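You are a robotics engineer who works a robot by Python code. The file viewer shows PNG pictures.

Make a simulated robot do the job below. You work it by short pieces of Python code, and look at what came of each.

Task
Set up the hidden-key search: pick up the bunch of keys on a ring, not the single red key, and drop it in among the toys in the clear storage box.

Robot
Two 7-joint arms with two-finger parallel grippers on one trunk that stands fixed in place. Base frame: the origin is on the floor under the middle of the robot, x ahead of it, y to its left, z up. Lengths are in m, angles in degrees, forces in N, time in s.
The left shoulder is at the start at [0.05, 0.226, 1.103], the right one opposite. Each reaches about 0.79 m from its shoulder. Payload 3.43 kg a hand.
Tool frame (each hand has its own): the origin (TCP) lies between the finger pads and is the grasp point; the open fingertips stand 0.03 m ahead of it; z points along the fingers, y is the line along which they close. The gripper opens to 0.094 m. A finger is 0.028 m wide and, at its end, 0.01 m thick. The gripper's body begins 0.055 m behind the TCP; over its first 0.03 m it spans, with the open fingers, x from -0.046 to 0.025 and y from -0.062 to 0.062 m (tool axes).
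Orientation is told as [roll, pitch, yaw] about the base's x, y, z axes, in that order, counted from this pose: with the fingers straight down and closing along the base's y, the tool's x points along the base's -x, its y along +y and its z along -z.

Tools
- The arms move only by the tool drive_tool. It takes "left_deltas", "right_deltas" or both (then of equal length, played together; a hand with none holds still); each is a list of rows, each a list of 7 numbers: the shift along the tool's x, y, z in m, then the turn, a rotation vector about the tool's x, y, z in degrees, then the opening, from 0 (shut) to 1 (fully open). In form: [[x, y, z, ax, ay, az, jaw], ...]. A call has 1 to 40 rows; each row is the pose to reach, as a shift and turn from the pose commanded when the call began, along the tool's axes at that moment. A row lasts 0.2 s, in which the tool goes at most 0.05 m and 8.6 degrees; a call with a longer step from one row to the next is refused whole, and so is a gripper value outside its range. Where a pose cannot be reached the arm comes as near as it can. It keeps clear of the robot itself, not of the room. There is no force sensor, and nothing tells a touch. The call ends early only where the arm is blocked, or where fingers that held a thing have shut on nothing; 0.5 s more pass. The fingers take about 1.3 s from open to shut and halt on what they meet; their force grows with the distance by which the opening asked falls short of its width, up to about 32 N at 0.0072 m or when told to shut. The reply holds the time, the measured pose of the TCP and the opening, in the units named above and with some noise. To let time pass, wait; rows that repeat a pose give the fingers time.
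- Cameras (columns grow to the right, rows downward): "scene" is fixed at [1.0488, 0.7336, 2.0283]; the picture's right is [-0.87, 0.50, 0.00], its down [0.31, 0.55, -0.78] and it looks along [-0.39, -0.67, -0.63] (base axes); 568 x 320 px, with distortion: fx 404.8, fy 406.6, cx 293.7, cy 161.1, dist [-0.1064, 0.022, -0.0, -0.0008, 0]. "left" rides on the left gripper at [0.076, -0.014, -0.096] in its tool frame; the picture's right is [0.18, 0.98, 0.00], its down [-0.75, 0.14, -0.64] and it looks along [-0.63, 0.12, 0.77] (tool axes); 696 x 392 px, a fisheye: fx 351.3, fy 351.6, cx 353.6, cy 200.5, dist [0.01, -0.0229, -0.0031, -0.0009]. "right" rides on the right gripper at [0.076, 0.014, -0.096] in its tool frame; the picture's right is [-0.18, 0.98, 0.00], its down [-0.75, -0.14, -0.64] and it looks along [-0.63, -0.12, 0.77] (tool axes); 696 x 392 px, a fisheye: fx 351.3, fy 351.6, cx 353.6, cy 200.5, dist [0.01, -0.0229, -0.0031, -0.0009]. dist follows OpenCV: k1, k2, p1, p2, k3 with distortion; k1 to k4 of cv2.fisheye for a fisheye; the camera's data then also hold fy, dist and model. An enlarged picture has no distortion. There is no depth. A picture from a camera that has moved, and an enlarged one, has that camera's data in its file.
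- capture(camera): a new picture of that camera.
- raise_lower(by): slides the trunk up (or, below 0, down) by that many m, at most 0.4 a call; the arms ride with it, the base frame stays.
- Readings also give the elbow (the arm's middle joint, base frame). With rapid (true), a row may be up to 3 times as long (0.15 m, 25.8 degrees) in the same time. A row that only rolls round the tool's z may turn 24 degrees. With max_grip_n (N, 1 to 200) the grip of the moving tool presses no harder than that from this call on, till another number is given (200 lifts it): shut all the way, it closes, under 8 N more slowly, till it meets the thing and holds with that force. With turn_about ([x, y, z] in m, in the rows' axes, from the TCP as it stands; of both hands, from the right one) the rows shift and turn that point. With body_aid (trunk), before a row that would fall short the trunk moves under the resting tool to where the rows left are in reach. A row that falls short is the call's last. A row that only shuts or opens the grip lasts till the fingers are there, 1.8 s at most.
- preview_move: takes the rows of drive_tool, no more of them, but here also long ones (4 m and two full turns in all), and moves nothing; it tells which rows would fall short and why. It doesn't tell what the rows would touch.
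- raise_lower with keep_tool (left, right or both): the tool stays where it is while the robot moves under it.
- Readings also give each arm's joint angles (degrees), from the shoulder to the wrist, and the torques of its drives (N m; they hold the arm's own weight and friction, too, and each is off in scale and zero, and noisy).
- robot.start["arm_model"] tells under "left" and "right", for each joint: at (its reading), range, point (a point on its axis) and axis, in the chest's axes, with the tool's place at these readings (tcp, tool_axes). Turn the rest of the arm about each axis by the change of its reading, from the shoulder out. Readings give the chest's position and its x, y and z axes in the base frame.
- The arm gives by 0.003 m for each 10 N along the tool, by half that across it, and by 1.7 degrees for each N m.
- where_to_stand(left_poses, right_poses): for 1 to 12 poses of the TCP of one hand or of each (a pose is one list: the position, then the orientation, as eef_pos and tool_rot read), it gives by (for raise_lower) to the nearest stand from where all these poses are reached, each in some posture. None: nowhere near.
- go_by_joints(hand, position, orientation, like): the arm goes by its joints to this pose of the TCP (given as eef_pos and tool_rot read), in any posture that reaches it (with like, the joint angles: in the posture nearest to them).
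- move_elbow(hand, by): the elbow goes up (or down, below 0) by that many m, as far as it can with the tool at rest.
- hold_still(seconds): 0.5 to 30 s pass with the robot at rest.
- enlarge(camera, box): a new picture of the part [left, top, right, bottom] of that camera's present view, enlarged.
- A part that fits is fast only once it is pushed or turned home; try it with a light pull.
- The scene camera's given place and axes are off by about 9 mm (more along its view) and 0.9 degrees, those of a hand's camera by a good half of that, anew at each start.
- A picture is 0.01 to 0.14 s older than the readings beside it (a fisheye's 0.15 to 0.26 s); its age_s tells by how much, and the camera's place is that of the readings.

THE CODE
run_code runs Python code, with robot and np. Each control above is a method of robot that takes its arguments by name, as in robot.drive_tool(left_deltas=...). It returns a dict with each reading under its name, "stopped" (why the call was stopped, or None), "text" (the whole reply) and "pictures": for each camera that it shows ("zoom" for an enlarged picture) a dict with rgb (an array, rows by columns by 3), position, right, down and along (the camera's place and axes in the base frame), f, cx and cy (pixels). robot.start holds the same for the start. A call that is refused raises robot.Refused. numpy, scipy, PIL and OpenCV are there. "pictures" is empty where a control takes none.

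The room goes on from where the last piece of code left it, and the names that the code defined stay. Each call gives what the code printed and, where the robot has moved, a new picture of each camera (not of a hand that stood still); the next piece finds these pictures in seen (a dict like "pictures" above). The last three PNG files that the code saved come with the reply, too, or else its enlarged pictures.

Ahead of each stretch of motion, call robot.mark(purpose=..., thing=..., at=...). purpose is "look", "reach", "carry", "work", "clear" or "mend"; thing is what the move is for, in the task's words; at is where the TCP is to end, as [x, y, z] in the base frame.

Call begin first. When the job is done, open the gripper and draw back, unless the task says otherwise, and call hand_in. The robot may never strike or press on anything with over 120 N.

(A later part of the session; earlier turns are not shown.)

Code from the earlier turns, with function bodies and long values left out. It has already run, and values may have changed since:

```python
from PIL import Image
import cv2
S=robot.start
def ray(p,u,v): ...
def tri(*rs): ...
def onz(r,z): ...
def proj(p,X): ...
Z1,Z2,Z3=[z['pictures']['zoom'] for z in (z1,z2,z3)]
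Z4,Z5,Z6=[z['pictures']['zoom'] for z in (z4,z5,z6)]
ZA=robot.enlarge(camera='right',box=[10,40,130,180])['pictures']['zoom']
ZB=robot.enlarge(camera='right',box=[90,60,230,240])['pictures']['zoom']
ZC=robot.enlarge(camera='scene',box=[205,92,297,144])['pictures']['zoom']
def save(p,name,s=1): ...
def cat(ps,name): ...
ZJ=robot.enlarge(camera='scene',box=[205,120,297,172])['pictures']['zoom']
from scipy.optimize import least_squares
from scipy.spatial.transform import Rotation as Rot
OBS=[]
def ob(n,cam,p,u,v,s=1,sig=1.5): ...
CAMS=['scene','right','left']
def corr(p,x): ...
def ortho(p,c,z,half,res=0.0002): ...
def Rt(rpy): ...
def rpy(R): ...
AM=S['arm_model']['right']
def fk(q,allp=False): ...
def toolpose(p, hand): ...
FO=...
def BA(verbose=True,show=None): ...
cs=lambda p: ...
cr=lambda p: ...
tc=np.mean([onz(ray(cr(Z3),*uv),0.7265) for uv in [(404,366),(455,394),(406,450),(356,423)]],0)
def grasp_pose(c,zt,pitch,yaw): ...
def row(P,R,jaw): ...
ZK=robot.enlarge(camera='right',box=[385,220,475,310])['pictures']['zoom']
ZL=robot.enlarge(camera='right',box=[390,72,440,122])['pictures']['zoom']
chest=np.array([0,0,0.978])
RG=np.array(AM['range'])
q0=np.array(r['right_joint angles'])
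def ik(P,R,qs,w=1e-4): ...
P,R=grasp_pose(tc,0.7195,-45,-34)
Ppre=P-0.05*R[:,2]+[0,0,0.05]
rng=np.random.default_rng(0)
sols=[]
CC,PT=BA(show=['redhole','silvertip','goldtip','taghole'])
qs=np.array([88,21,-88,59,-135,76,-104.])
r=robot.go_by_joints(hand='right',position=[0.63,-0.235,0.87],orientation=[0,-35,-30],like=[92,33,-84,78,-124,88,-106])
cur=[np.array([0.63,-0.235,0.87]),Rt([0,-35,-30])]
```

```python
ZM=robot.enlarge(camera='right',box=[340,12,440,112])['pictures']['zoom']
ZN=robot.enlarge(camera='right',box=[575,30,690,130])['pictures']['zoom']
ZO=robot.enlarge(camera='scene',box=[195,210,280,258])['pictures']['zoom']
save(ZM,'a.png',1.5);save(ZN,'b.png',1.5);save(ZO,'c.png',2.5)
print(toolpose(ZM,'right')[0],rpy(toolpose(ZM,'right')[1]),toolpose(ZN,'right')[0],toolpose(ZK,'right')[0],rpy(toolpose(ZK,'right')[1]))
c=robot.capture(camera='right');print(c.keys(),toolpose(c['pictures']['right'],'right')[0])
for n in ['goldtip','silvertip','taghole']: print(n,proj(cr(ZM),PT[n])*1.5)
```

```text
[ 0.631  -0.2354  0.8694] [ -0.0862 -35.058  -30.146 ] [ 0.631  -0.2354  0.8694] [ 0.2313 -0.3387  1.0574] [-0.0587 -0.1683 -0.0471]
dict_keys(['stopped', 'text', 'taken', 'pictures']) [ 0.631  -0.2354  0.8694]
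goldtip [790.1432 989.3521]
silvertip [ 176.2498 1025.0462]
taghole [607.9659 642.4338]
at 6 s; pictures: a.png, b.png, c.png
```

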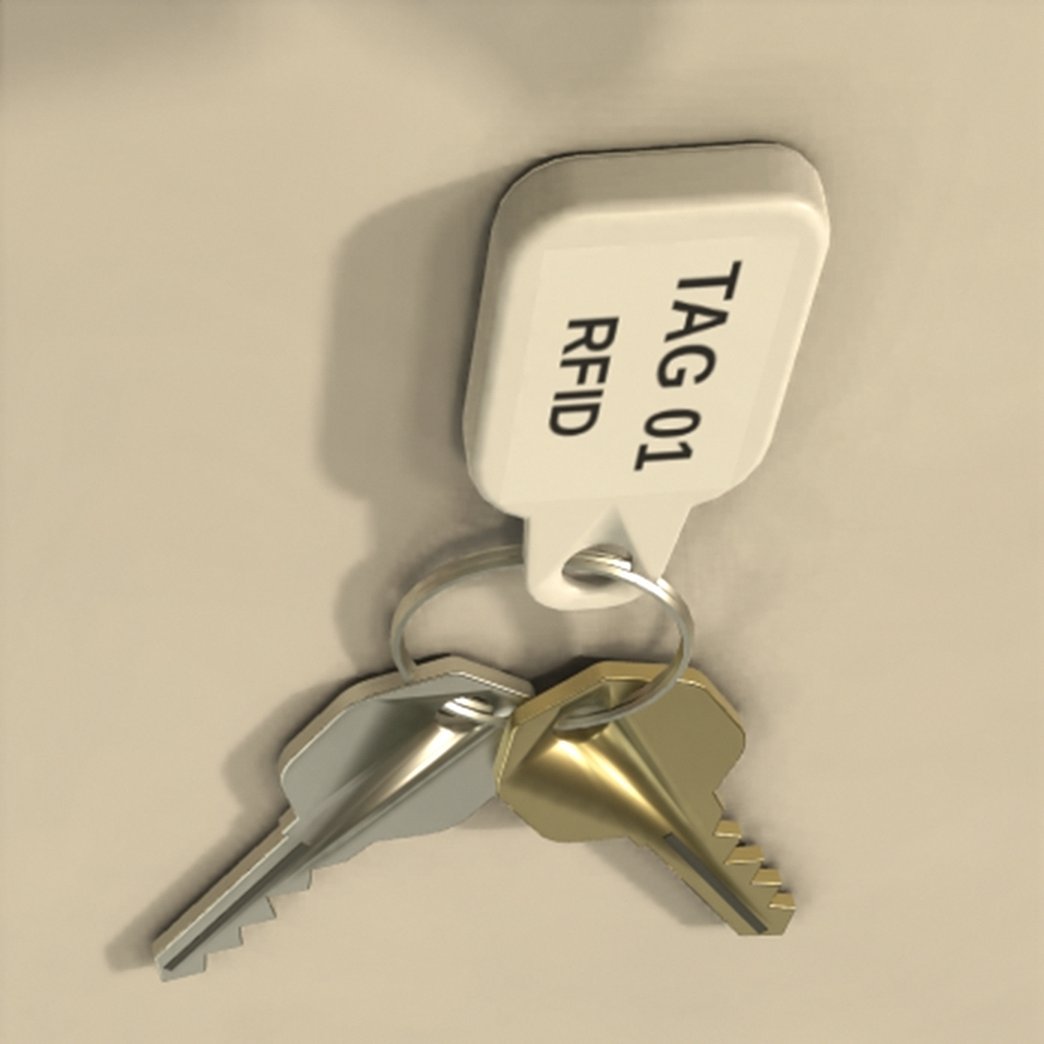

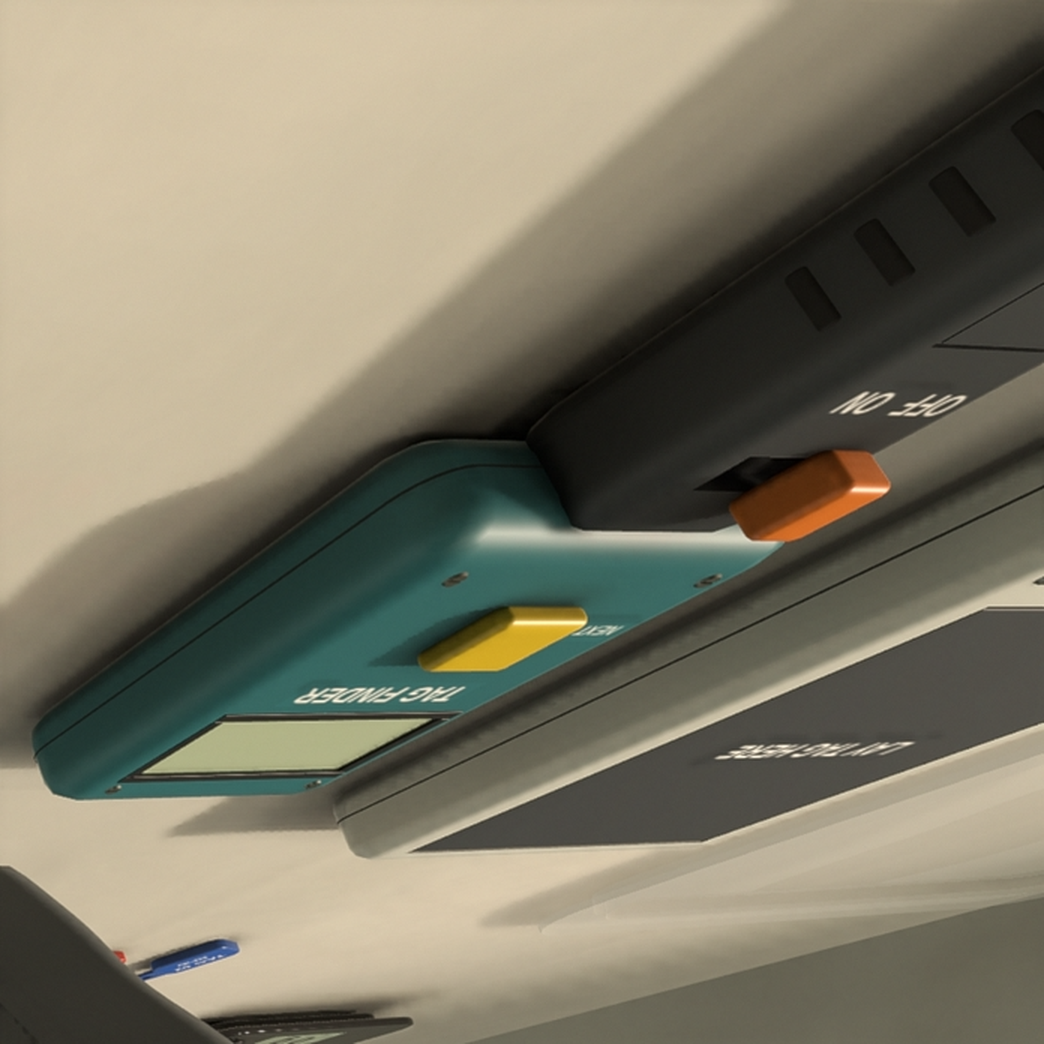

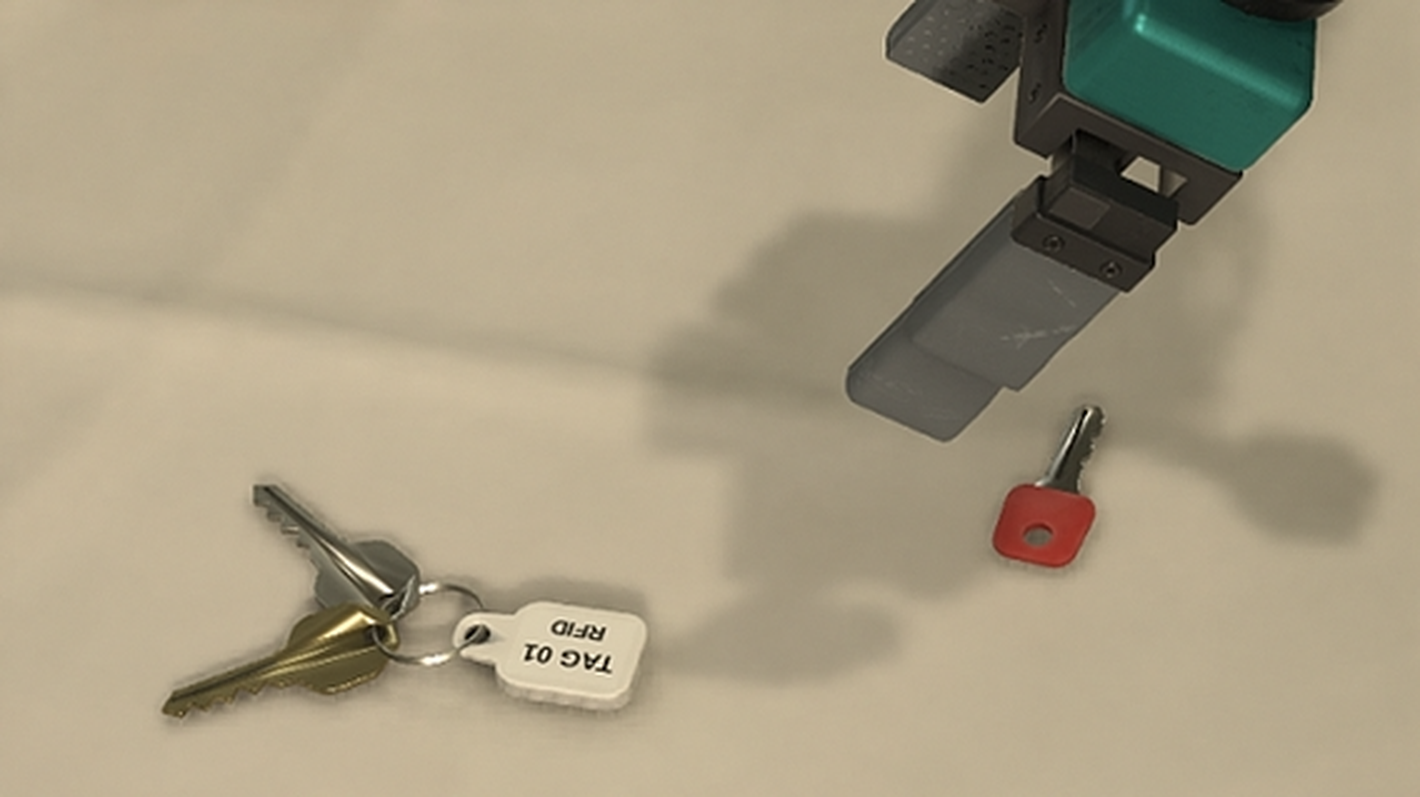

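```python
for n,uv in [('silvertip',(163,981)),('goldtip',(781,936)),('taghole',(598,566))]: ob(n,'right',ZM,*uv,1.5,3)
for n,uv in [('s1',(455,579)),('s2',(113,789)),('s3',(313,785)),('s4',(708,581))]: ob(n,'right',ZN,*uv,1.5,2)
OBS[:]=[(n,c,p,u,v,(2.5 if p is ZL else 2 if p is ZK else s)) for n,c,p,u,v,s in OBS]
FO+=[('scene',ZO,892/2.5,60/2.5,cur[0].copy(),cur[1].copy(),-1,-1,.047,3),('scene',ZO,982/2.5,102/2.5,cur[0].copy(),cur[1].copy(),1,-1,.047,3)]
def vid(p): return tuple(np.round(p['position'],4))
def BA(show=None):
    global VV
    names=sorted({o[0] for o in OBS if sum(1 for q in OBS if q[0]==o[0])>1})
    obs=[o for o in OBS if o[0] in names]
    views=sorted({vid(o[2]) for o in obs if o[1]!='scene'});nv=len(views)
    X0=np.array([tri(*[ray(corr(o[2],CC[o[1]]),o[3],o[4]) for o in obs if o[0]==n])[0] for n in names])
    sg=np.r_[np.array([[np.radians(.8)]*3+[.009,.009,.016],[np.radians(.5)]*3+[.005,.005,.010],[np.radians(.5)]*3+[.005,.005,.010]]).ravel(),.001,.001,.003,np.tile([np.radians(.1)]*3+[.0009]*3,nv)]
    n0=len(sg)
    def f(x):
        C=x[:18].reshape(3,6);g=x[18:21];V=x[21:n0].reshape(-1,6);X=x[n0:].reshape(-1,3);r=[x[:n0]/sg]
        for n,c,p,u,v,s in obs:
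            d=C[CAMS.index(c)]+(0 if c=='scene' else V[views.index(vid(p))])
            r.append((proj(corr(p,d),X[names.index(n)])-[u,v])/s)
        for c,p,u,v,P,R,sx,sy,h,s in FO:
            r.append((proj(corr(p,C[CAMS.index(c)]),P+R@[sx*(.014+g[0]),sy*(h+.0005+g[1]),.03+g[2]])-[u,v])/s)
        return np.concatenate(r)
    R=least_squares(f,np.r_[np.ravel([CC[c] for c in CAMS]),np.zeros(n0-18),X0.ravel()],x_scale=0.01)
    cov=np.linalg.inv(R.jac.T@R.jac);sd=np.sqrt(np.diag(cov))
    C=R.x[:18].reshape(3,6);X=R.x[n0:].reshape(-1,3);VV=dict(zip(views,R.x[21:n0].reshape(-1,6)))
    global FG;FG=R.x[18:21]
    print('cost',R.cost,len(R.fun)-len(R.x),'finger',R.x[18:21],sd[18:21])
    for i,(c,x) in enumerate(zip(CAMS,C)): print(c,np.degrees(x[:3]),x[3:],np.degrees(sd[6*i:6*i+3]),sd[6*i+3:6*i+6])
    for k,v in VV.items(): print(np.array(k),np.degrees(v[:3]),v[3:])
    for i,n in enumerate(names):
        if show is None or n in show: print(n,X[i],sd[n0+3*i:n0+3+3*i])
    return dict(zip(CAMS,C)),dict(zip(names,X))
CC,PT=BA()
crv=lambda p:corr(p,CC['right']+VV.get(vid(p),0))
zt=PT['taghole'][2]
Image.fromarray(np.hstack([ortho(crv(ZM),(0.745,-0.27),zt,0.04,.000125),ortho(cs(Z6),(0.745,-0.27),zt,0.04,.000125),ortho(crv(Z3),(0.745,-0.27),zt,0.04,.000125)])).save('a.png')
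```

```text
cost 16.5289906860041 96 finger [-0.0001  0.0003 -0.0009] [0.0002 0.0005 0.002 ]
scene [-0.6525  0.9995 -0.4662] [ 0.004  -0.0011  0.005 ] [0.1589 0.1639 0.1606] [0.0046 0.0046 0.0034]
right [ 0.2424  0.1239 -0.4942] [-0.0087  0.      0.0175] [0.1671 0.1555 0.1135] [0.0004 0.0015 0.0017]
left [ 0.3252 -0.4179  0.2282] [0.0025 0.0018 0.0085] [0.1931 0.1806 0.1113] [0.0005 0.0015 0.0018]
[ 0.155  -0.3245  1.1532] [ 0.0852  0.0572 -0.0374] [ 0.0006 -0.0003  0.0005]
[ 0.1556 -0.3239  1.2758] [-0.0949 -0.0405 -0.0028] [-0.0003  0.0003 -0.0011]
[ 0.2622 -0.0812  1.2378] [ 0.001  -0.0451 -0.022 ] [-0.0007  0.0002  0.0005]
[ 0.5366 -0.1642  0.9043] [0.0301 0.001  0.0275] [-0.0002  0.     -0.0001]
c_bf [ 0.3405 -0.2873  0.6699] [0.0013 0.0012 0.0029]
c_bn [ 0.3571 -0.2706  0.67  ] [0.0014 0.0013 0.003 ]
c_if [ 0.3657 -0.3125  0.7219] [0.0012 0.0011 0.0026]
c_in [ 0.3822 -0.2957  0.7228] [0.0012 0.0011 0.0025]
c_of [ 0.3407 -0.2873  0.7223] [0.0012 0.001  0.0026]
c_on [ 0.3571 -0.2706  0.7225] [0.0012 0.001  0.0026]
cyl [ 0.3018 -0.8533  0.7925] [0.0018 0.0047 0.0047]
goldtip [ 0.8279 -0.298   0.7213] [0.0019 0.0014 0.0022]
l1a [ 0.2352 -0.6712  0.8864] [0.0014 0.0035 0.0043]
l1b [ 0.2842 -0.5991  0.8867] [0.0015 0.0027 0.0039]
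l2a [ 0.1027 -0.8653  0.8858] [0.0021 0.0073 0.006 ]
l2b [ 0.1528 -0.7907  0.8869] [0.0017 0.0057 0.0054]
nose [ 0.1936 -0.93    0.8565] [0.0015 0.0043 0.0038]
orange [ 0.4761 -0.7679  0.8113] [0.0021 0.0034 0.0037]
redhole [ 0.6216 -0.2421  0.7206] [0.0016 0.0012 0.0024]
s1 [ 0.8724 -0.073   0.7513] [0.0021 0.0013 0.0023]
s2 [ 0.9323 -0.1325  0.7513] [0.0021 0.0015 0.0023]
s3 [ 0.9836 -0.0813  0.751 ] [0.0023 0.0015 0.0023]
s4 [ 0.9239 -0.0218  0.751 ] [0.0022 0.0015 0.0024]
sb [0.8251 0.026  0.7516] [0.0021 0.0013 0.0024]
silvertip [ 0.7839 -0.3517  0.7204] [0.0018 0.0015 0.0022]
taghole [ 0.755  -0.279   0.7246] [0.0018 0.0013 0.0022]
at 6 s; pictures: a.png
```

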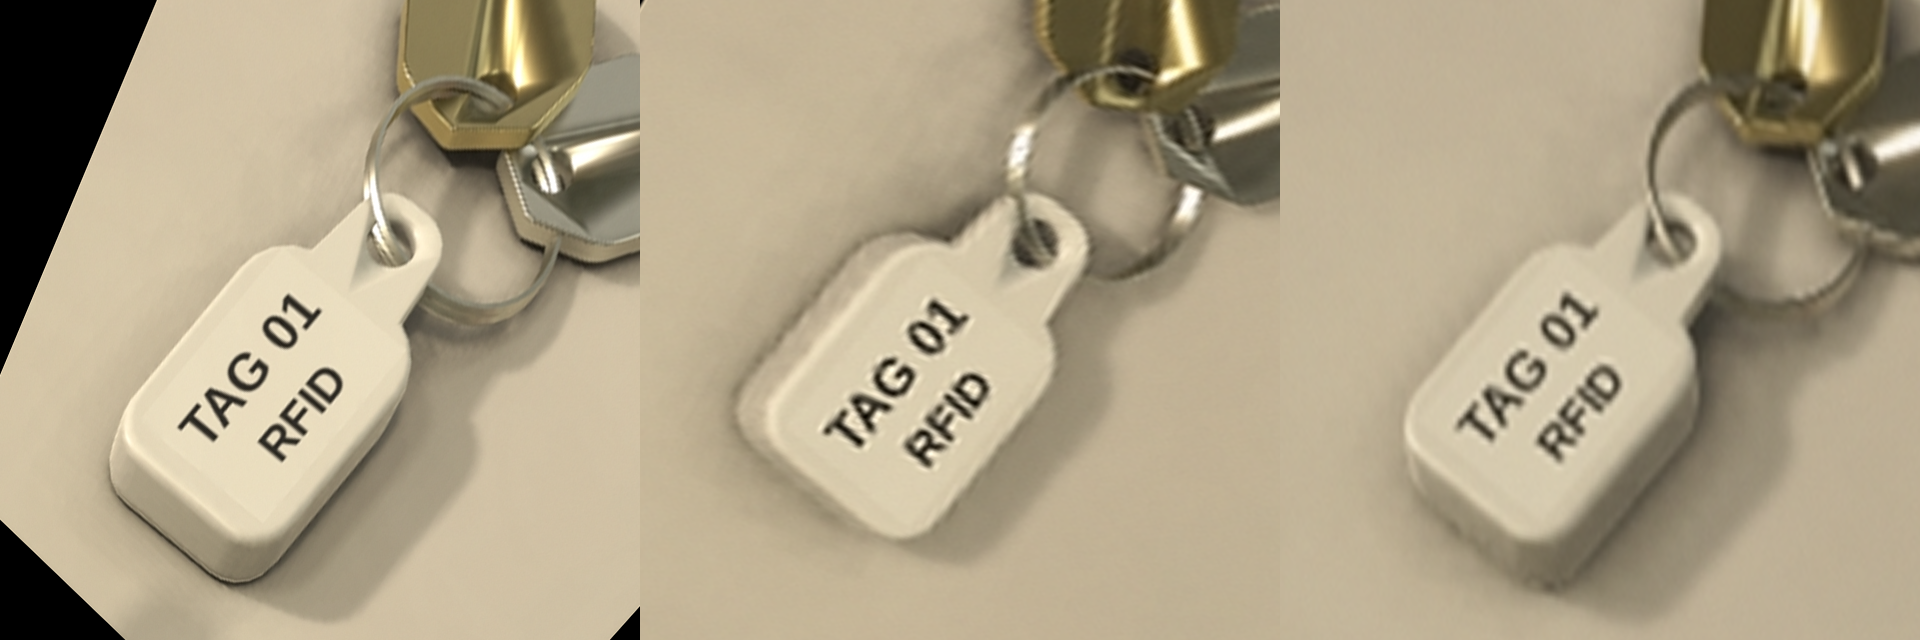

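```python
tc=np.array([0.736,-0.2634])
for pitch,yaw in [(-47,-39),(-45,-39),(-43,-39),(-40,-39),(-45,-36),(-42,-36),(-40,-35),(-37,-33)]:
    P,R=grasp_pose(tc,0.719,pitch,yaw)
    pv=robot.preview_move(right_deltas=[row(P-0.02*R[:,2]+[0,0,0.01],R,.6),row(P,R,.6)])
    q,e=ik(P,R,np.array(r['right_joint angles']))
    print(pitch,yaw,np.linalg.norm(P-0.19*R[:,2]-[0.05,-0.2256,0.978]).round(4),q.round(0),pv['text'])
```

```text
-47 -39 0.5804 [  81.   12.  -93.   36. -138.   64. -101.] every row is in reach
-45 -39 0.5835 [  81.   11.  -92.   34. -136.   64. -104.] every row is in reach
-43 -39 0.5869 [  81.   10.  -91.   31. -133.   63. -107.] every row is in reach
-40 -39 0.5923 [  82.    8.  -89.   25. -130.   63. -112.] every row is in reach
-45 -36 0.5784 [  81.   14.  -92.   38. -136.   63. -105.] every row is in reach
-42 -36 0.5839 [  81.   12.  -90.   34. -132.   63. -110.] every row is in reach
-40 -35 0.5864 [  82.   12.  -89.   31. -130.   62. -114.] every row is in reach
-37 -33 0.5904 [  82.   11.  -87.   27. -127.   62. -121.] every row is in reach
at 6 s; pictures: scene
```

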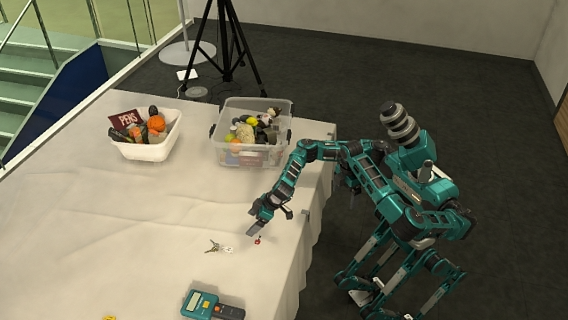

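```python
from scipy.spatial.transform import Slerp
jaw=[1.0]
def ease(t): return t*t*(3-2*t)
def plan(ctrl,R,j,n):
    # Bezier from the commanded pose through the control points
    from math import comb
    pts=np.array([cur[0],*ctrl]);k=len(pts)-1
    sl=Slerp([0,1],Rot.from_matrix([cur[1],R]));out=[]
    for i in range(1,n+1):
        s=ease(i/n)
        out.append((sum(comb(k,m)*s**m*(1-s)**(k-m)*pts[m] for m in range(k+1)),sl(s).as_matrix(),jaw[0]+(j-jaw[0])*s))
    return out
def run(path,**kw):
    r=robot.drive_tool(right_deltas=[row(*p) for p in path],**kw)
    cur[0],cur[1],jaw[0]=path[-1]
    print('stopped',r['stopped'],'cmd',cur[0],rpy(cur[1]))
    print('\n'.join(l for l in r['text'].split('\n') if not l.startswith('left')))
    return r
GP,GR=grasp_pose(tc,0.719,-42,-38)
pre=GP-0.012*GR[:,2]+[0,0,0.007]
robot.mark(purpose='reach',thing='bunch of keys on a ring',at=GP.tolist())
r=run(plan([pre],GR,0.52,9))
ZP=robot.enlarge(camera='right',box=[290,70,460,210])['pictures']['zoom']
ZQ=robot.enlarge(camera='scene',box=[200,228,256,262])['pictures']['zoom']
save(ZP,'a.png',1.5);save(ZQ,'b.png',2)
print(toolpose(ZP,'right')[0],rpy(toolpose(ZP,'right')[1]))
for n in ['goldtip','silvertip','taghole']: print(n,proj(cr(ZP),PT[n])*1.5)
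```

```text
stopped None cmd [ 0.7226 -0.2529  0.7658] [ -0. -42. -38.]
time: 7.8
right_eef_pos: [0.7219, -0.253, 0.766]
right_tool_rot: [0.0, -42.0, -38.2]
right_width: 0.0506
right_joint angles: [83.0, 13.5, -89.5, 37.8, -133.3, 67.3, -106.9]
right_joint torques: [16.59, 0.62, 3.11, 0.55, -0.71, -0.12, 0.02]
right_elbow: [0.3465, -0.2744, 0.9402]
right joints allow a turn about the tool's z of: [290.0, -70.0]
trunk travel left (down, up): [-0.006, 0.261]
chest position: [0.0001, 0.0001, 0.9769]
chest axes: [[1.0, 0.0, -0.0001], [0.0, 1.0, -0.0002], [0.0001, 0.0002, 1.0]]
[ 0.7216 -0.2522  0.7661] [ -0.0438 -42.0587 -38.238 ]
goldtip [824.361  581.5777]
silvertip [200.2297 664.2913]
taghole [505.4875 420.43  ]
at 8 s; pictures: scene, right, a.png, b.png
```

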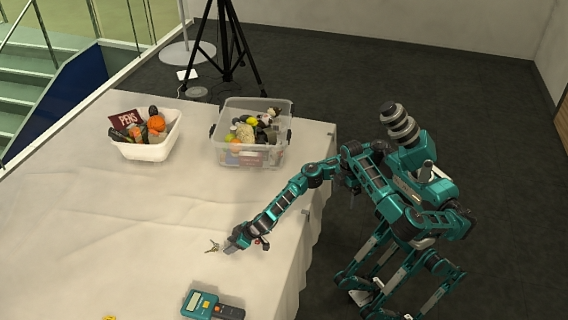

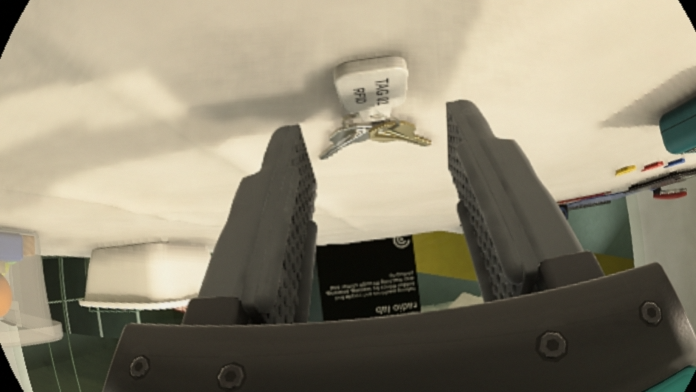

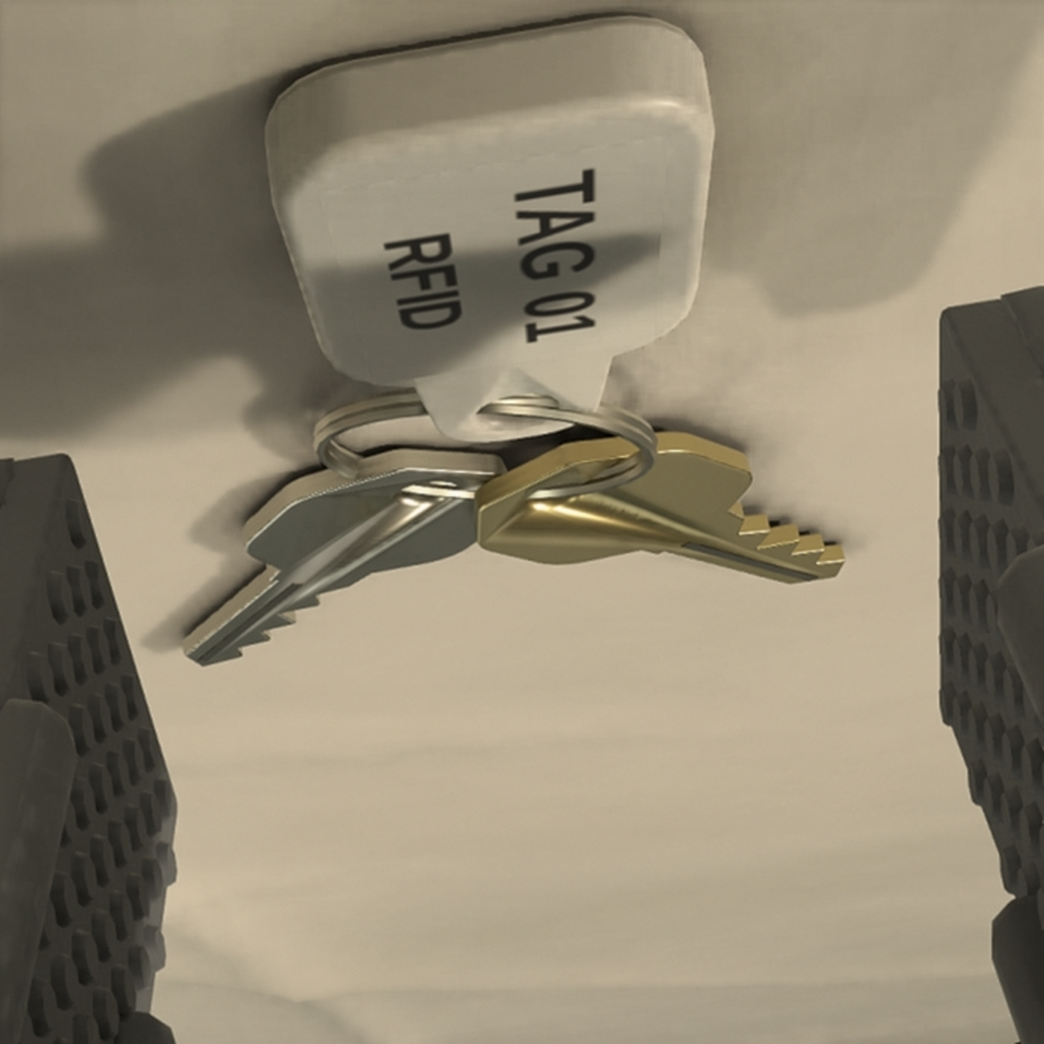

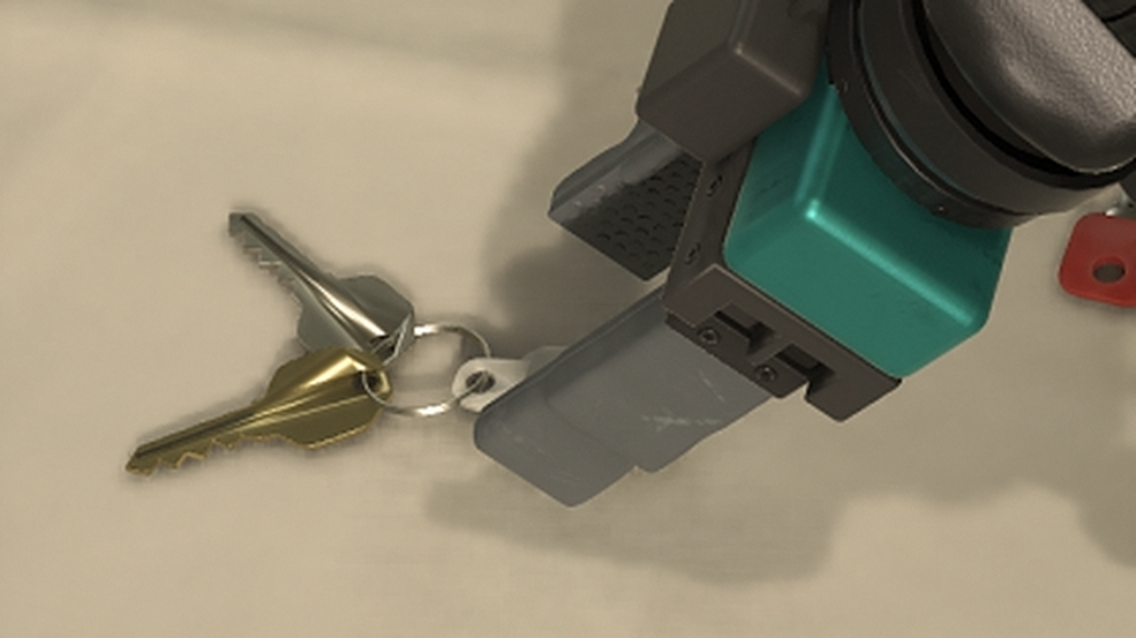

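```python
for n,uv in [('silvertip',(204,666)),('goldtip',(838,576)),('taghole',(519,408))]: ob(n,'right',ZP,*uv,1.5,3)
for n,a,b in [('T1',(742,262),(595,170)),('one',(635,471),(527,342)),('R1',(568,318),(384,243)),('R2',(619,316),(451,234))]:
    ob(n,'right',ZM,*a,1.5,1.2);ob(n,'right',ZP,*b,1.5,1.2)
Pq,Rq=toolpose(ZP,'right')
for uv,sx,sy in [((70,452),1,-1),((179,808),-1,-1),((940,308),1,1),((940,722),-1,1)]: FO.append(('right',ZP,uv[0]/1.5,uv[1]/1.5,Pq,Rq,sx,sy,.0253,3))
FO+=[('scene',ZQ,552/2,219/2,cur[0].copy(),cur[1].copy(),-1,-1,.0253,3),('scene',ZQ,648/2,282/2,cur[0].copy(),cur[1].copy(),1,-1,.0253,3)]
CC,PT=BA(show=['silvertip','goldtip','taghole','T1','one','R1','R2','redhole'])
# tag's rear bottom edge: intersection of two planes (ZM, ZP)
def plane(p,a,b,s):
    o,d1=ray(p,a[0]/s,a[1]/s);_,d2=ray(p,b[0]/s,b[1]/s);n=np.cross(d1,d2);return o,n/np.linalg.norm(n)
o,n=plane(crv(ZM),(580,154),(760,141),1.5)
for uv in [(350,58),(600,16)]:
    oo,d=ray(crv(ZP),uv[0]/1.5,uv[1]/1.5);print('bottom edge',oo+d*((o-oo)@n)/(d@n))
v=VV[vid(ZP)];A=np.array([ZP['right'],ZP['down'],ZP['along']]).T
for sy in (-1,1): print('corner',Pq+A@v[3:]+Rq@[.014+FG[0],sy*.0258,.03+FG[2]], cur[0]+cur[1]@[.014+FG[0],sy*.0258,.03+FG[2]])
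print(np.mean([onz(ray(crv(ZP),u/1.5,v/1.5),PT['T1'][2]) for u,v in [(313,194),(661,133),(660,332),(357,373)]],0))
```

```text
cost 29.334339955947968 118 finger [-0.0001  0.0001 -0.0012] [0.0001 0.0003 0.0019]
scene [-0.6363  0.9347 -0.4634] [ 0.0059 -0.0008  0.0056] [0.1449 0.1474 0.1414] [0.0042 0.0043 0.0025]
right [ 0.2294  0.1064 -0.5689] [-0.0087 -0.0001  0.0179] [0.1485 0.1339 0.1035] [0.0004 0.0015 0.0015]
left [ 0.3511 -0.4272  0.1954] [0.0026 0.002  0.0088] [0.1763 0.1678 0.1093] [0.0005 0.0015 0.0016]
[ 0.155  -0.3245  1.1532] [ 0.0766  0.0544 -0.0307] [ 0.0006 -0.0002  0.0005]
[ 0.1556 -0.3239  1.2758] [-0.0984 -0.0412  0.0098] [-0.0001  0.0003 -0.0011]
[ 0.2622 -0.0812  1.2378] [ 0.0093 -0.0425 -0.0387] [-0.0008  0.0002  0.0004]
[ 0.5366 -0.1642  0.9043] [0.0345 0.0106 0.0362] [-0.0002  0.0001 -0.0005]
[ 0.6355 -0.1664  0.7865] [-0.0129 -0.0233  0.0019] [-0.0008  0.0004  0.0003]
R1 [ 0.7276 -0.2654  0.7241] [0.0015 0.0011 0.0018]
R2 [ 0.7304 -0.2623  0.7241] [0.0015 0.0011 0.0018]
T1 [ 0.7326 -0.2524  0.7239] [0.0016 0.0011 0.0019]
goldtip [ 0.8279 -0.2979  0.7212] [0.0015 0.0012 0.0017]
one [ 0.7465 -0.2703  0.7243] [0.0015 0.0011 0.0018]
redhole [ 0.6214 -0.2423  0.7207] [0.0014 0.001  0.002 ]
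silvertip [ 0.7834 -0.3516  0.721 ] [0.0013 0.0013 0.0017]
taghole [ 0.7552 -0.2791  0.7243] [0.0014 0.0011 0.0017]
bottom edge [ 0.7205 -0.2598  0.717 ]
bottom edge [ 0.7295 -0.2483  0.7172]
corner [ 0.7123 -0.2788  0.7357] [ 0.7137 -0.2787  0.7351]
corner [ 0.7442 -0.2383  0.7357] [ 0.7455 -0.2381  0.7351]
[ 0.7368 -0.2642  0.7239]
at 8 s; pictures: none, as the robot has not moved
```

```python
GP=cur[0]+[0.0085,-0.0058,-0.018]
robot.mark(purpose='reach',thing='bunch of keys on a ring',at=GP.tolist())
r=run(plan([GP],GR,0.46,4))
ZR=robot.enlarge(camera='right',box=[295,60,455,200])['pictures']['zoom']
save(ZR,'a.png',1.5)
print(toolpose(ZR,'right')[0],rpy(toolpose(ZR,'right')[1]))
for n in ['T1','one','R1']: print(n,proj(cr(ZR),PT[n])*1.5)
```

```text
stopped None cmd [ 0.7311 -0.2587  0.7478] [  0. -42. -38.]
time: 8.8
right_eef_pos: [0.7301, -0.2566, 0.7528]
right_tool_rot: [0.0, -42.0, -38.2]
right_width: 0.0435
right_joint angles: [81.6, 9.3, -89.3, 28.1, -132.5, 62.8, -110.5]
right_joint torques: [13.96, 0.15, 1.89, 0.56, -0.27, -0.4, 0.03]
right_elbow: [0.351, -0.2554, 0.9339]
right joints allow a turn about the tool's z of: [290.0, -60.0]
trunk travel left (down, up): [-0.006, 0.261]
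chest position: [-0.0017, 0.0003, 0.9769]
chest axes: [[1.0, 0.0, 0.0009], [0.0, 1.0, -0.0003], [-0.0009, 0.0003, 1.0]]
[ 0.7317 -0.2572  0.7521] [ -0.0036 -42.0353 -38.2366]
T1 [565.8683 385.5339]
one [493.9861 556.4645]
R1 [320.2082 463.0022]
at 9 s; pictures: scene, right, a.png
```

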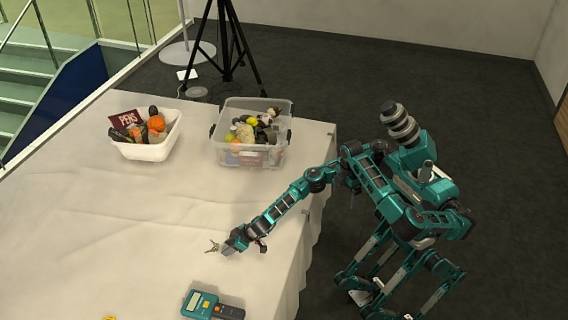

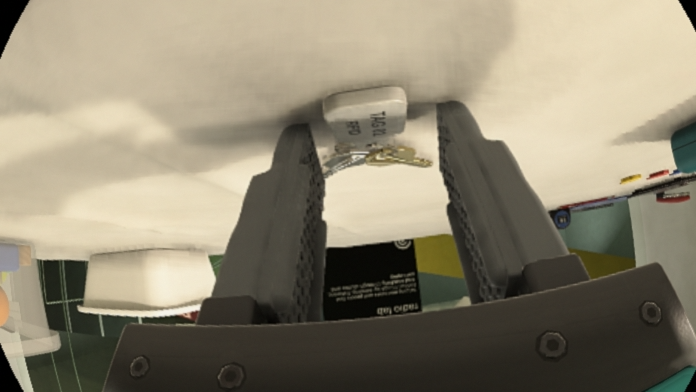

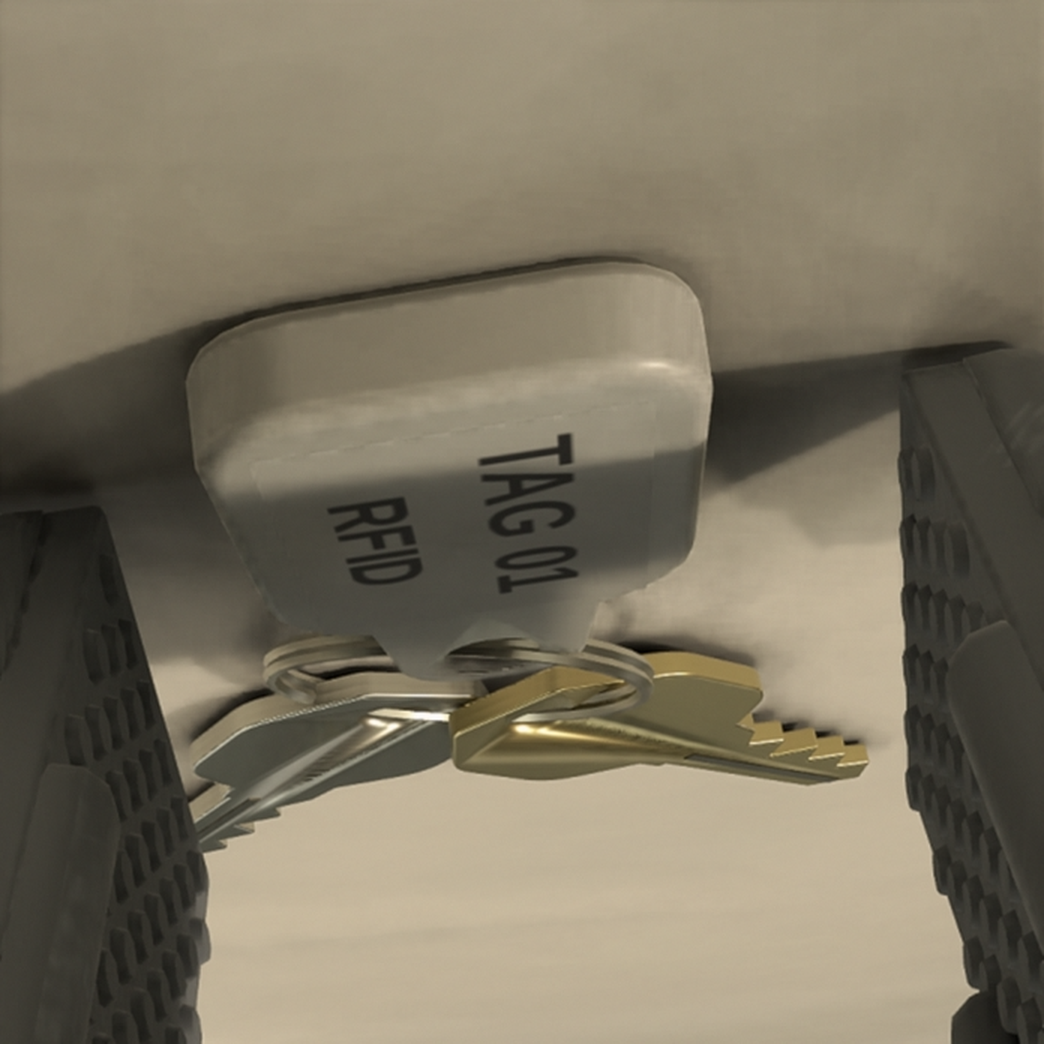

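```python
r=run([(cur[0],cur[1],0.0)],max_grip_n=25)
ZS=robot.enlarge(camera='right',box=[295,60,455,200])['pictures']['zoom']
save(ZS,'a.png',1.5)
print(toolpose(ZS,'right')[0],rpy(toolpose(ZS,'right')[1]))
```

```text
stopped None cmd [ 0.7311 -0.2587  0.7478] [  0. -42. -38.]
time: 10.1
right_eef_pos: [0.7306, -0.2567, 0.7527]
right_tool_rot: [0.2, -42.3, -38.1]
right_width: 0.0247
right_joint angles: [81.6, 9.6, -89.5, 28.9, -132.9, 62.6, -109.9]
right_joint torques: [13.11, 0.51, 1.86, 0.36, -0.16, -0.03, 0.02]
right_elbow: [0.3491, -0.2564, 0.9316]
right joints allow a turn about the tool's z of: [290.0, -60.0]
trunk travel left (down, up): [-0.006, 0.261]
chest position: [-0.0015, 0.0002, 0.9768]
chest axes: [[1.0, 0.0, 0.0005], [0.0, 1.0, -0.0002], [-0.0005, 0.0002, 1.0]]
[ 0.7317 -0.2579  0.751 ] [  0.2161 -42.431  -38.2287]
at 10 s; pictures: scene, right, a.png
```

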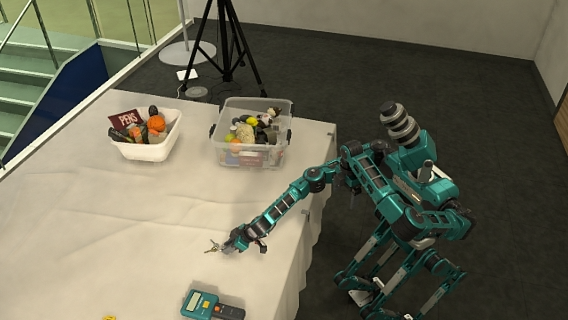

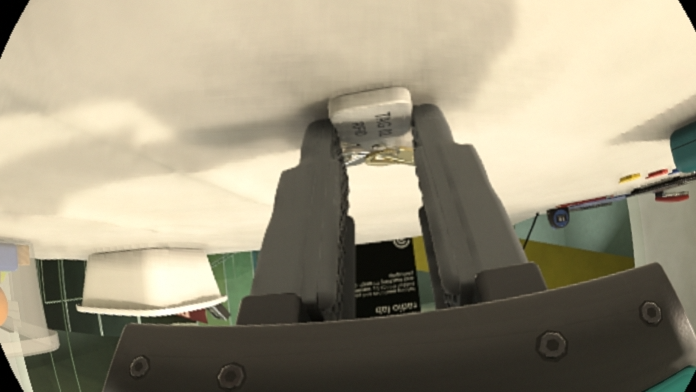

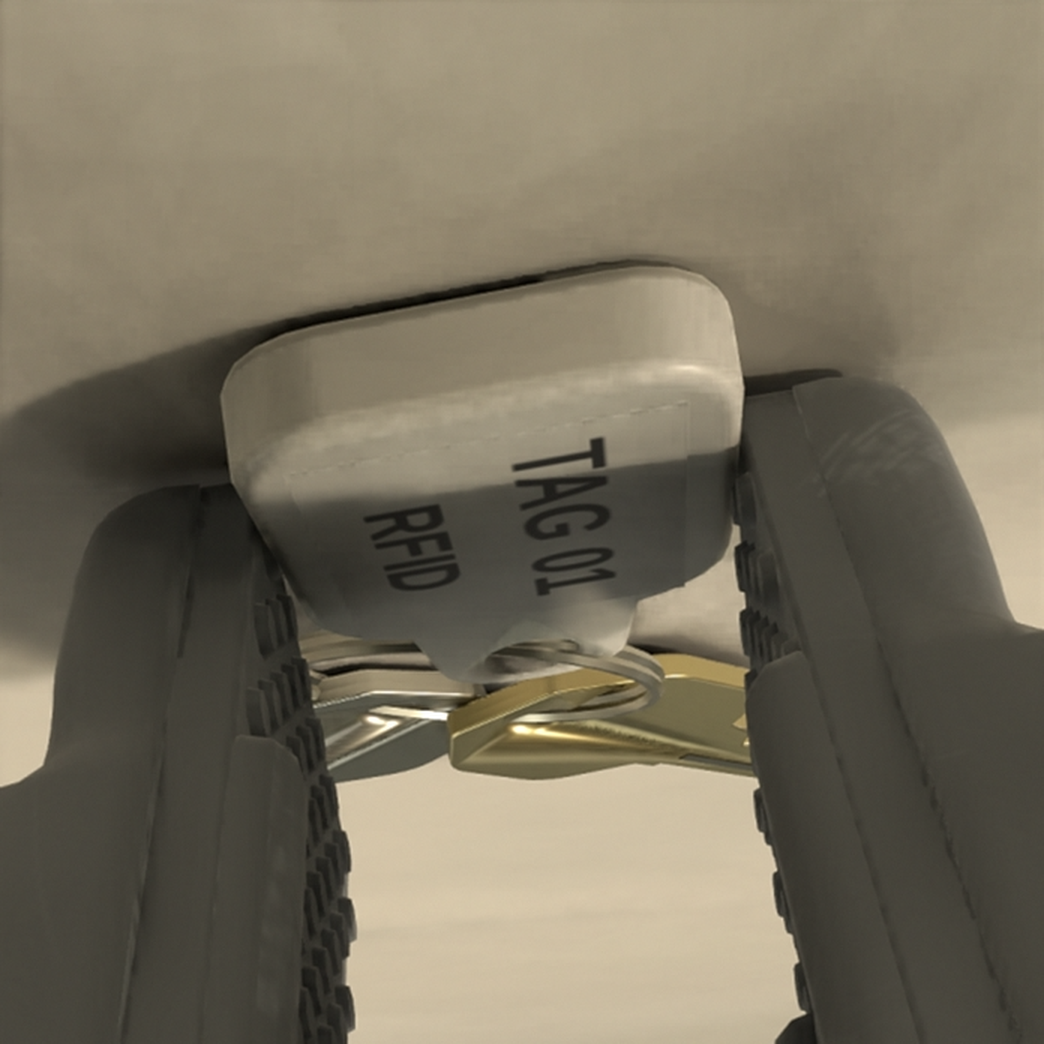

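```python
robot.mark(purpose='carry',thing='bunch of keys on a ring',at=[0.31,-0.78,0.92])
r=run(plan([cur[0]+[0,0,0.07],np.array([0.715,-0.275,0.885])],Rt([0,-42,-39]),0.0,9))
ZT=robot.enlarge(camera='right',box=[280,0,470,190])['pictures']['zoom']
u,v=proj(cs(S['pictures']['scene']),cur[0]+[0.02,-0.015,-0.06])
ZU=robot.enlarge(camera='scene',box=[int(u-40),int(v-24),int(u+40),int(v+24)])['pictures']['zoom']
save(ZT,'a.png',1.5);save(ZU,'b.png',2)
```

```text
stopped None cmd [ 0.715 -0.275  0.885] [ -0. -42. -39.]
time: 12.3
right_eef_pos: [0.715, -0.2758, 0.8841]
right_tool_rot: [0.0, -41.7, -38.9]
right_width: 0.0248
right_joint angles: [94.1, 18.2, -87.4, 43.3, -128.1, 77.4, -113.4]
right_joint torques: [15.97, -0.66, 3.65, 0.06, -0.71, -0.34, 0.01]
right_elbow: [0.3461, -0.3009, 0.9971]
right joints allow a turn about the tool's z of: [290.0, -60.0]
trunk travel left (down, up): [-0.006, 0.261]
chest position: [-0.0004, -0.0005, 0.9753]
chest axes: [[1.0, 0.0, -0.0001], [0.0, 1.0, 0.0], [0.0001, 0.0, 1.0]]
at 13 s; pictures: scene, right, a.png, b.png
```

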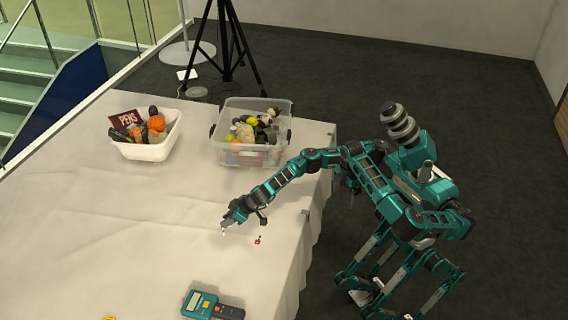

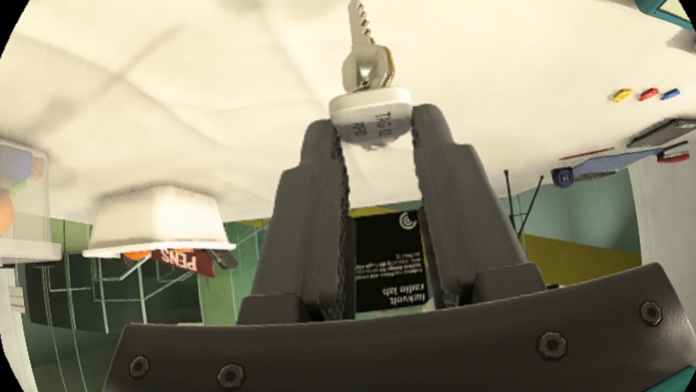

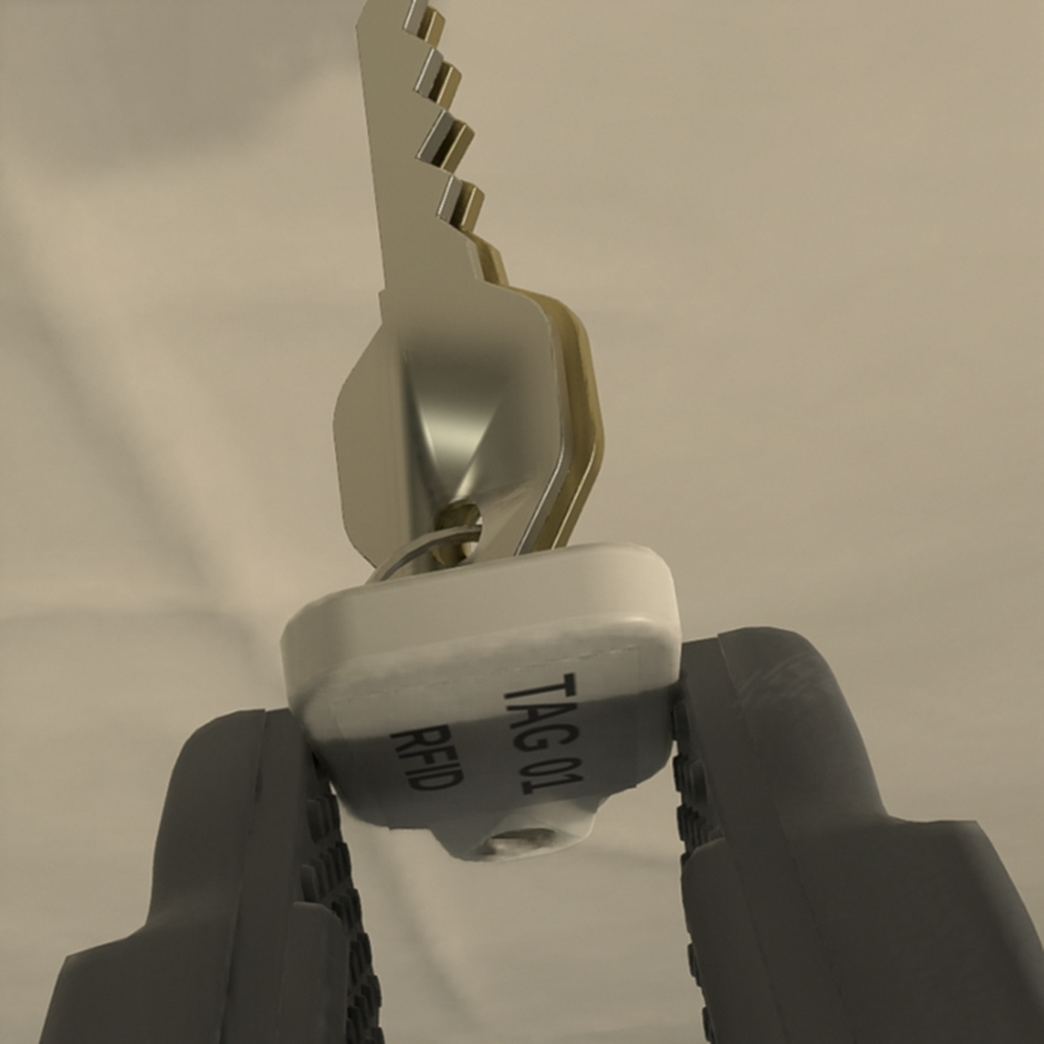

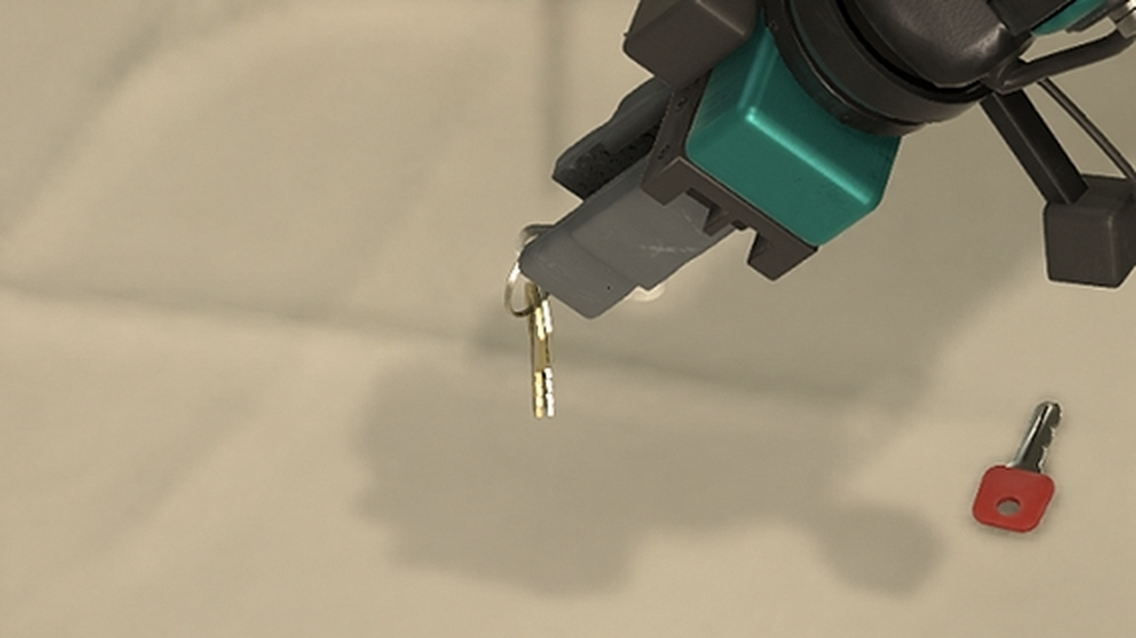

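```python
for n,a,b in [('seal tail',(250,420),(695,197)),('seal head',(630,560),(692,300)),('olive top corner',(68,386),(712,113)),('straw c',(320,660),(500,190)),('puzzle top far',(396,335),(792,280))]:
    print(n,*tri(ray(crv(ZB),a[0]/1.5,a[1]/1.5),ray(cs(ZJ),b[0]/2,b[1]/2)))
rim=[onz(ray(cs(ZC),u/2,v/2),0.8865) for u,v in [(255,110),(97,522)]]+[PT['l1b'],PT['l2a']]
bc=np.mean(rim,0);print(rim,bc)
def grid(im,c,half,res):
    im=im.copy()
    for x in np.arange(0.1,0.7,0.05):
        v=int((c[0]-x+half)/res);cv2.line(im,(0,v),(im.shape[1],v),(0,200,255),1);cv2.putText(im,f'{x:.2f}',(2,v-2),0,.45,(255,255,255),1)
    for y in np.arange(-1.1,-0.5,0.05):
        u=int((c[1]-y+half)/res);cv2.line(im,(u,0),(u,im.shape[0]),(0,200,255),1);cv2.putText(im,f'{y:.2f}',(u+2,12),0,.45,(255,255,255),1)
    return im
c_=(0.34,-0.80)
o1=np.maximum(ortho(crv(ZB),c_,0.79,0.2,.0005),ortho(crv(ZA),c_,0.79,0.2,.0005));o2=np.maximum(ortho(cs(ZJ),c_,0.79,0.2,.0005),ortho(cs(ZC),c_,0.79,0.2,.0005))
g=lambda im:(255*(im/255.)**0.7).astype('u1')
Image.fromarray(np.hstack([grid(g(o1),c_,0.2,.0005),grid(g(o2),c_,0.2,.0005)])).save('a.png')
path=plan([np.array([0.67,-0.32,1.03]),np.array([0.50,-0.50,1.06]),np.array([0.36,-0.68,1.04])],Rt([0,-15,-65]),0.0,18)
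print(robot.preview_move(right_deltas=[row(*p) for p in path]+[row(np.array([0.31,-0.79,0.92]),Rt([0,-20,-65]),0)])['text'])
```

```text
seal tail [ 0.3081 -0.8234  0.7744] [3.1227146315396035e-05, 3.122714631543629e-05]
seal head [ 0.3655 -0.7007  0.8157] [0.006250959847804852, 0.006250959847805056]
olive top corner [ 0.2826 -0.8573  0.7894] [0.0007542906314532042, 0.0007542906314535134]
straw c [ 0.389  -0.8437  0.7948] [0.001086016022594256, 0.0010860160225940841]
puzzle top far [ 0.2928 -0.7637  0.7638] [0.0001609398591584881, 0.00016093985915836606]
[array([ 0.399 , -1.0631,  0.8865]), array([ 0.5727, -0.8074,  0.8865]), array([ 0.2845, -0.599 ,  0.887 ]), array([ 0.1034, -0.8654,  0.8862])] [ 0.3399 -0.8337  0.8866]
every row is in reach
at 13 s; pictures: scene, a.png
```

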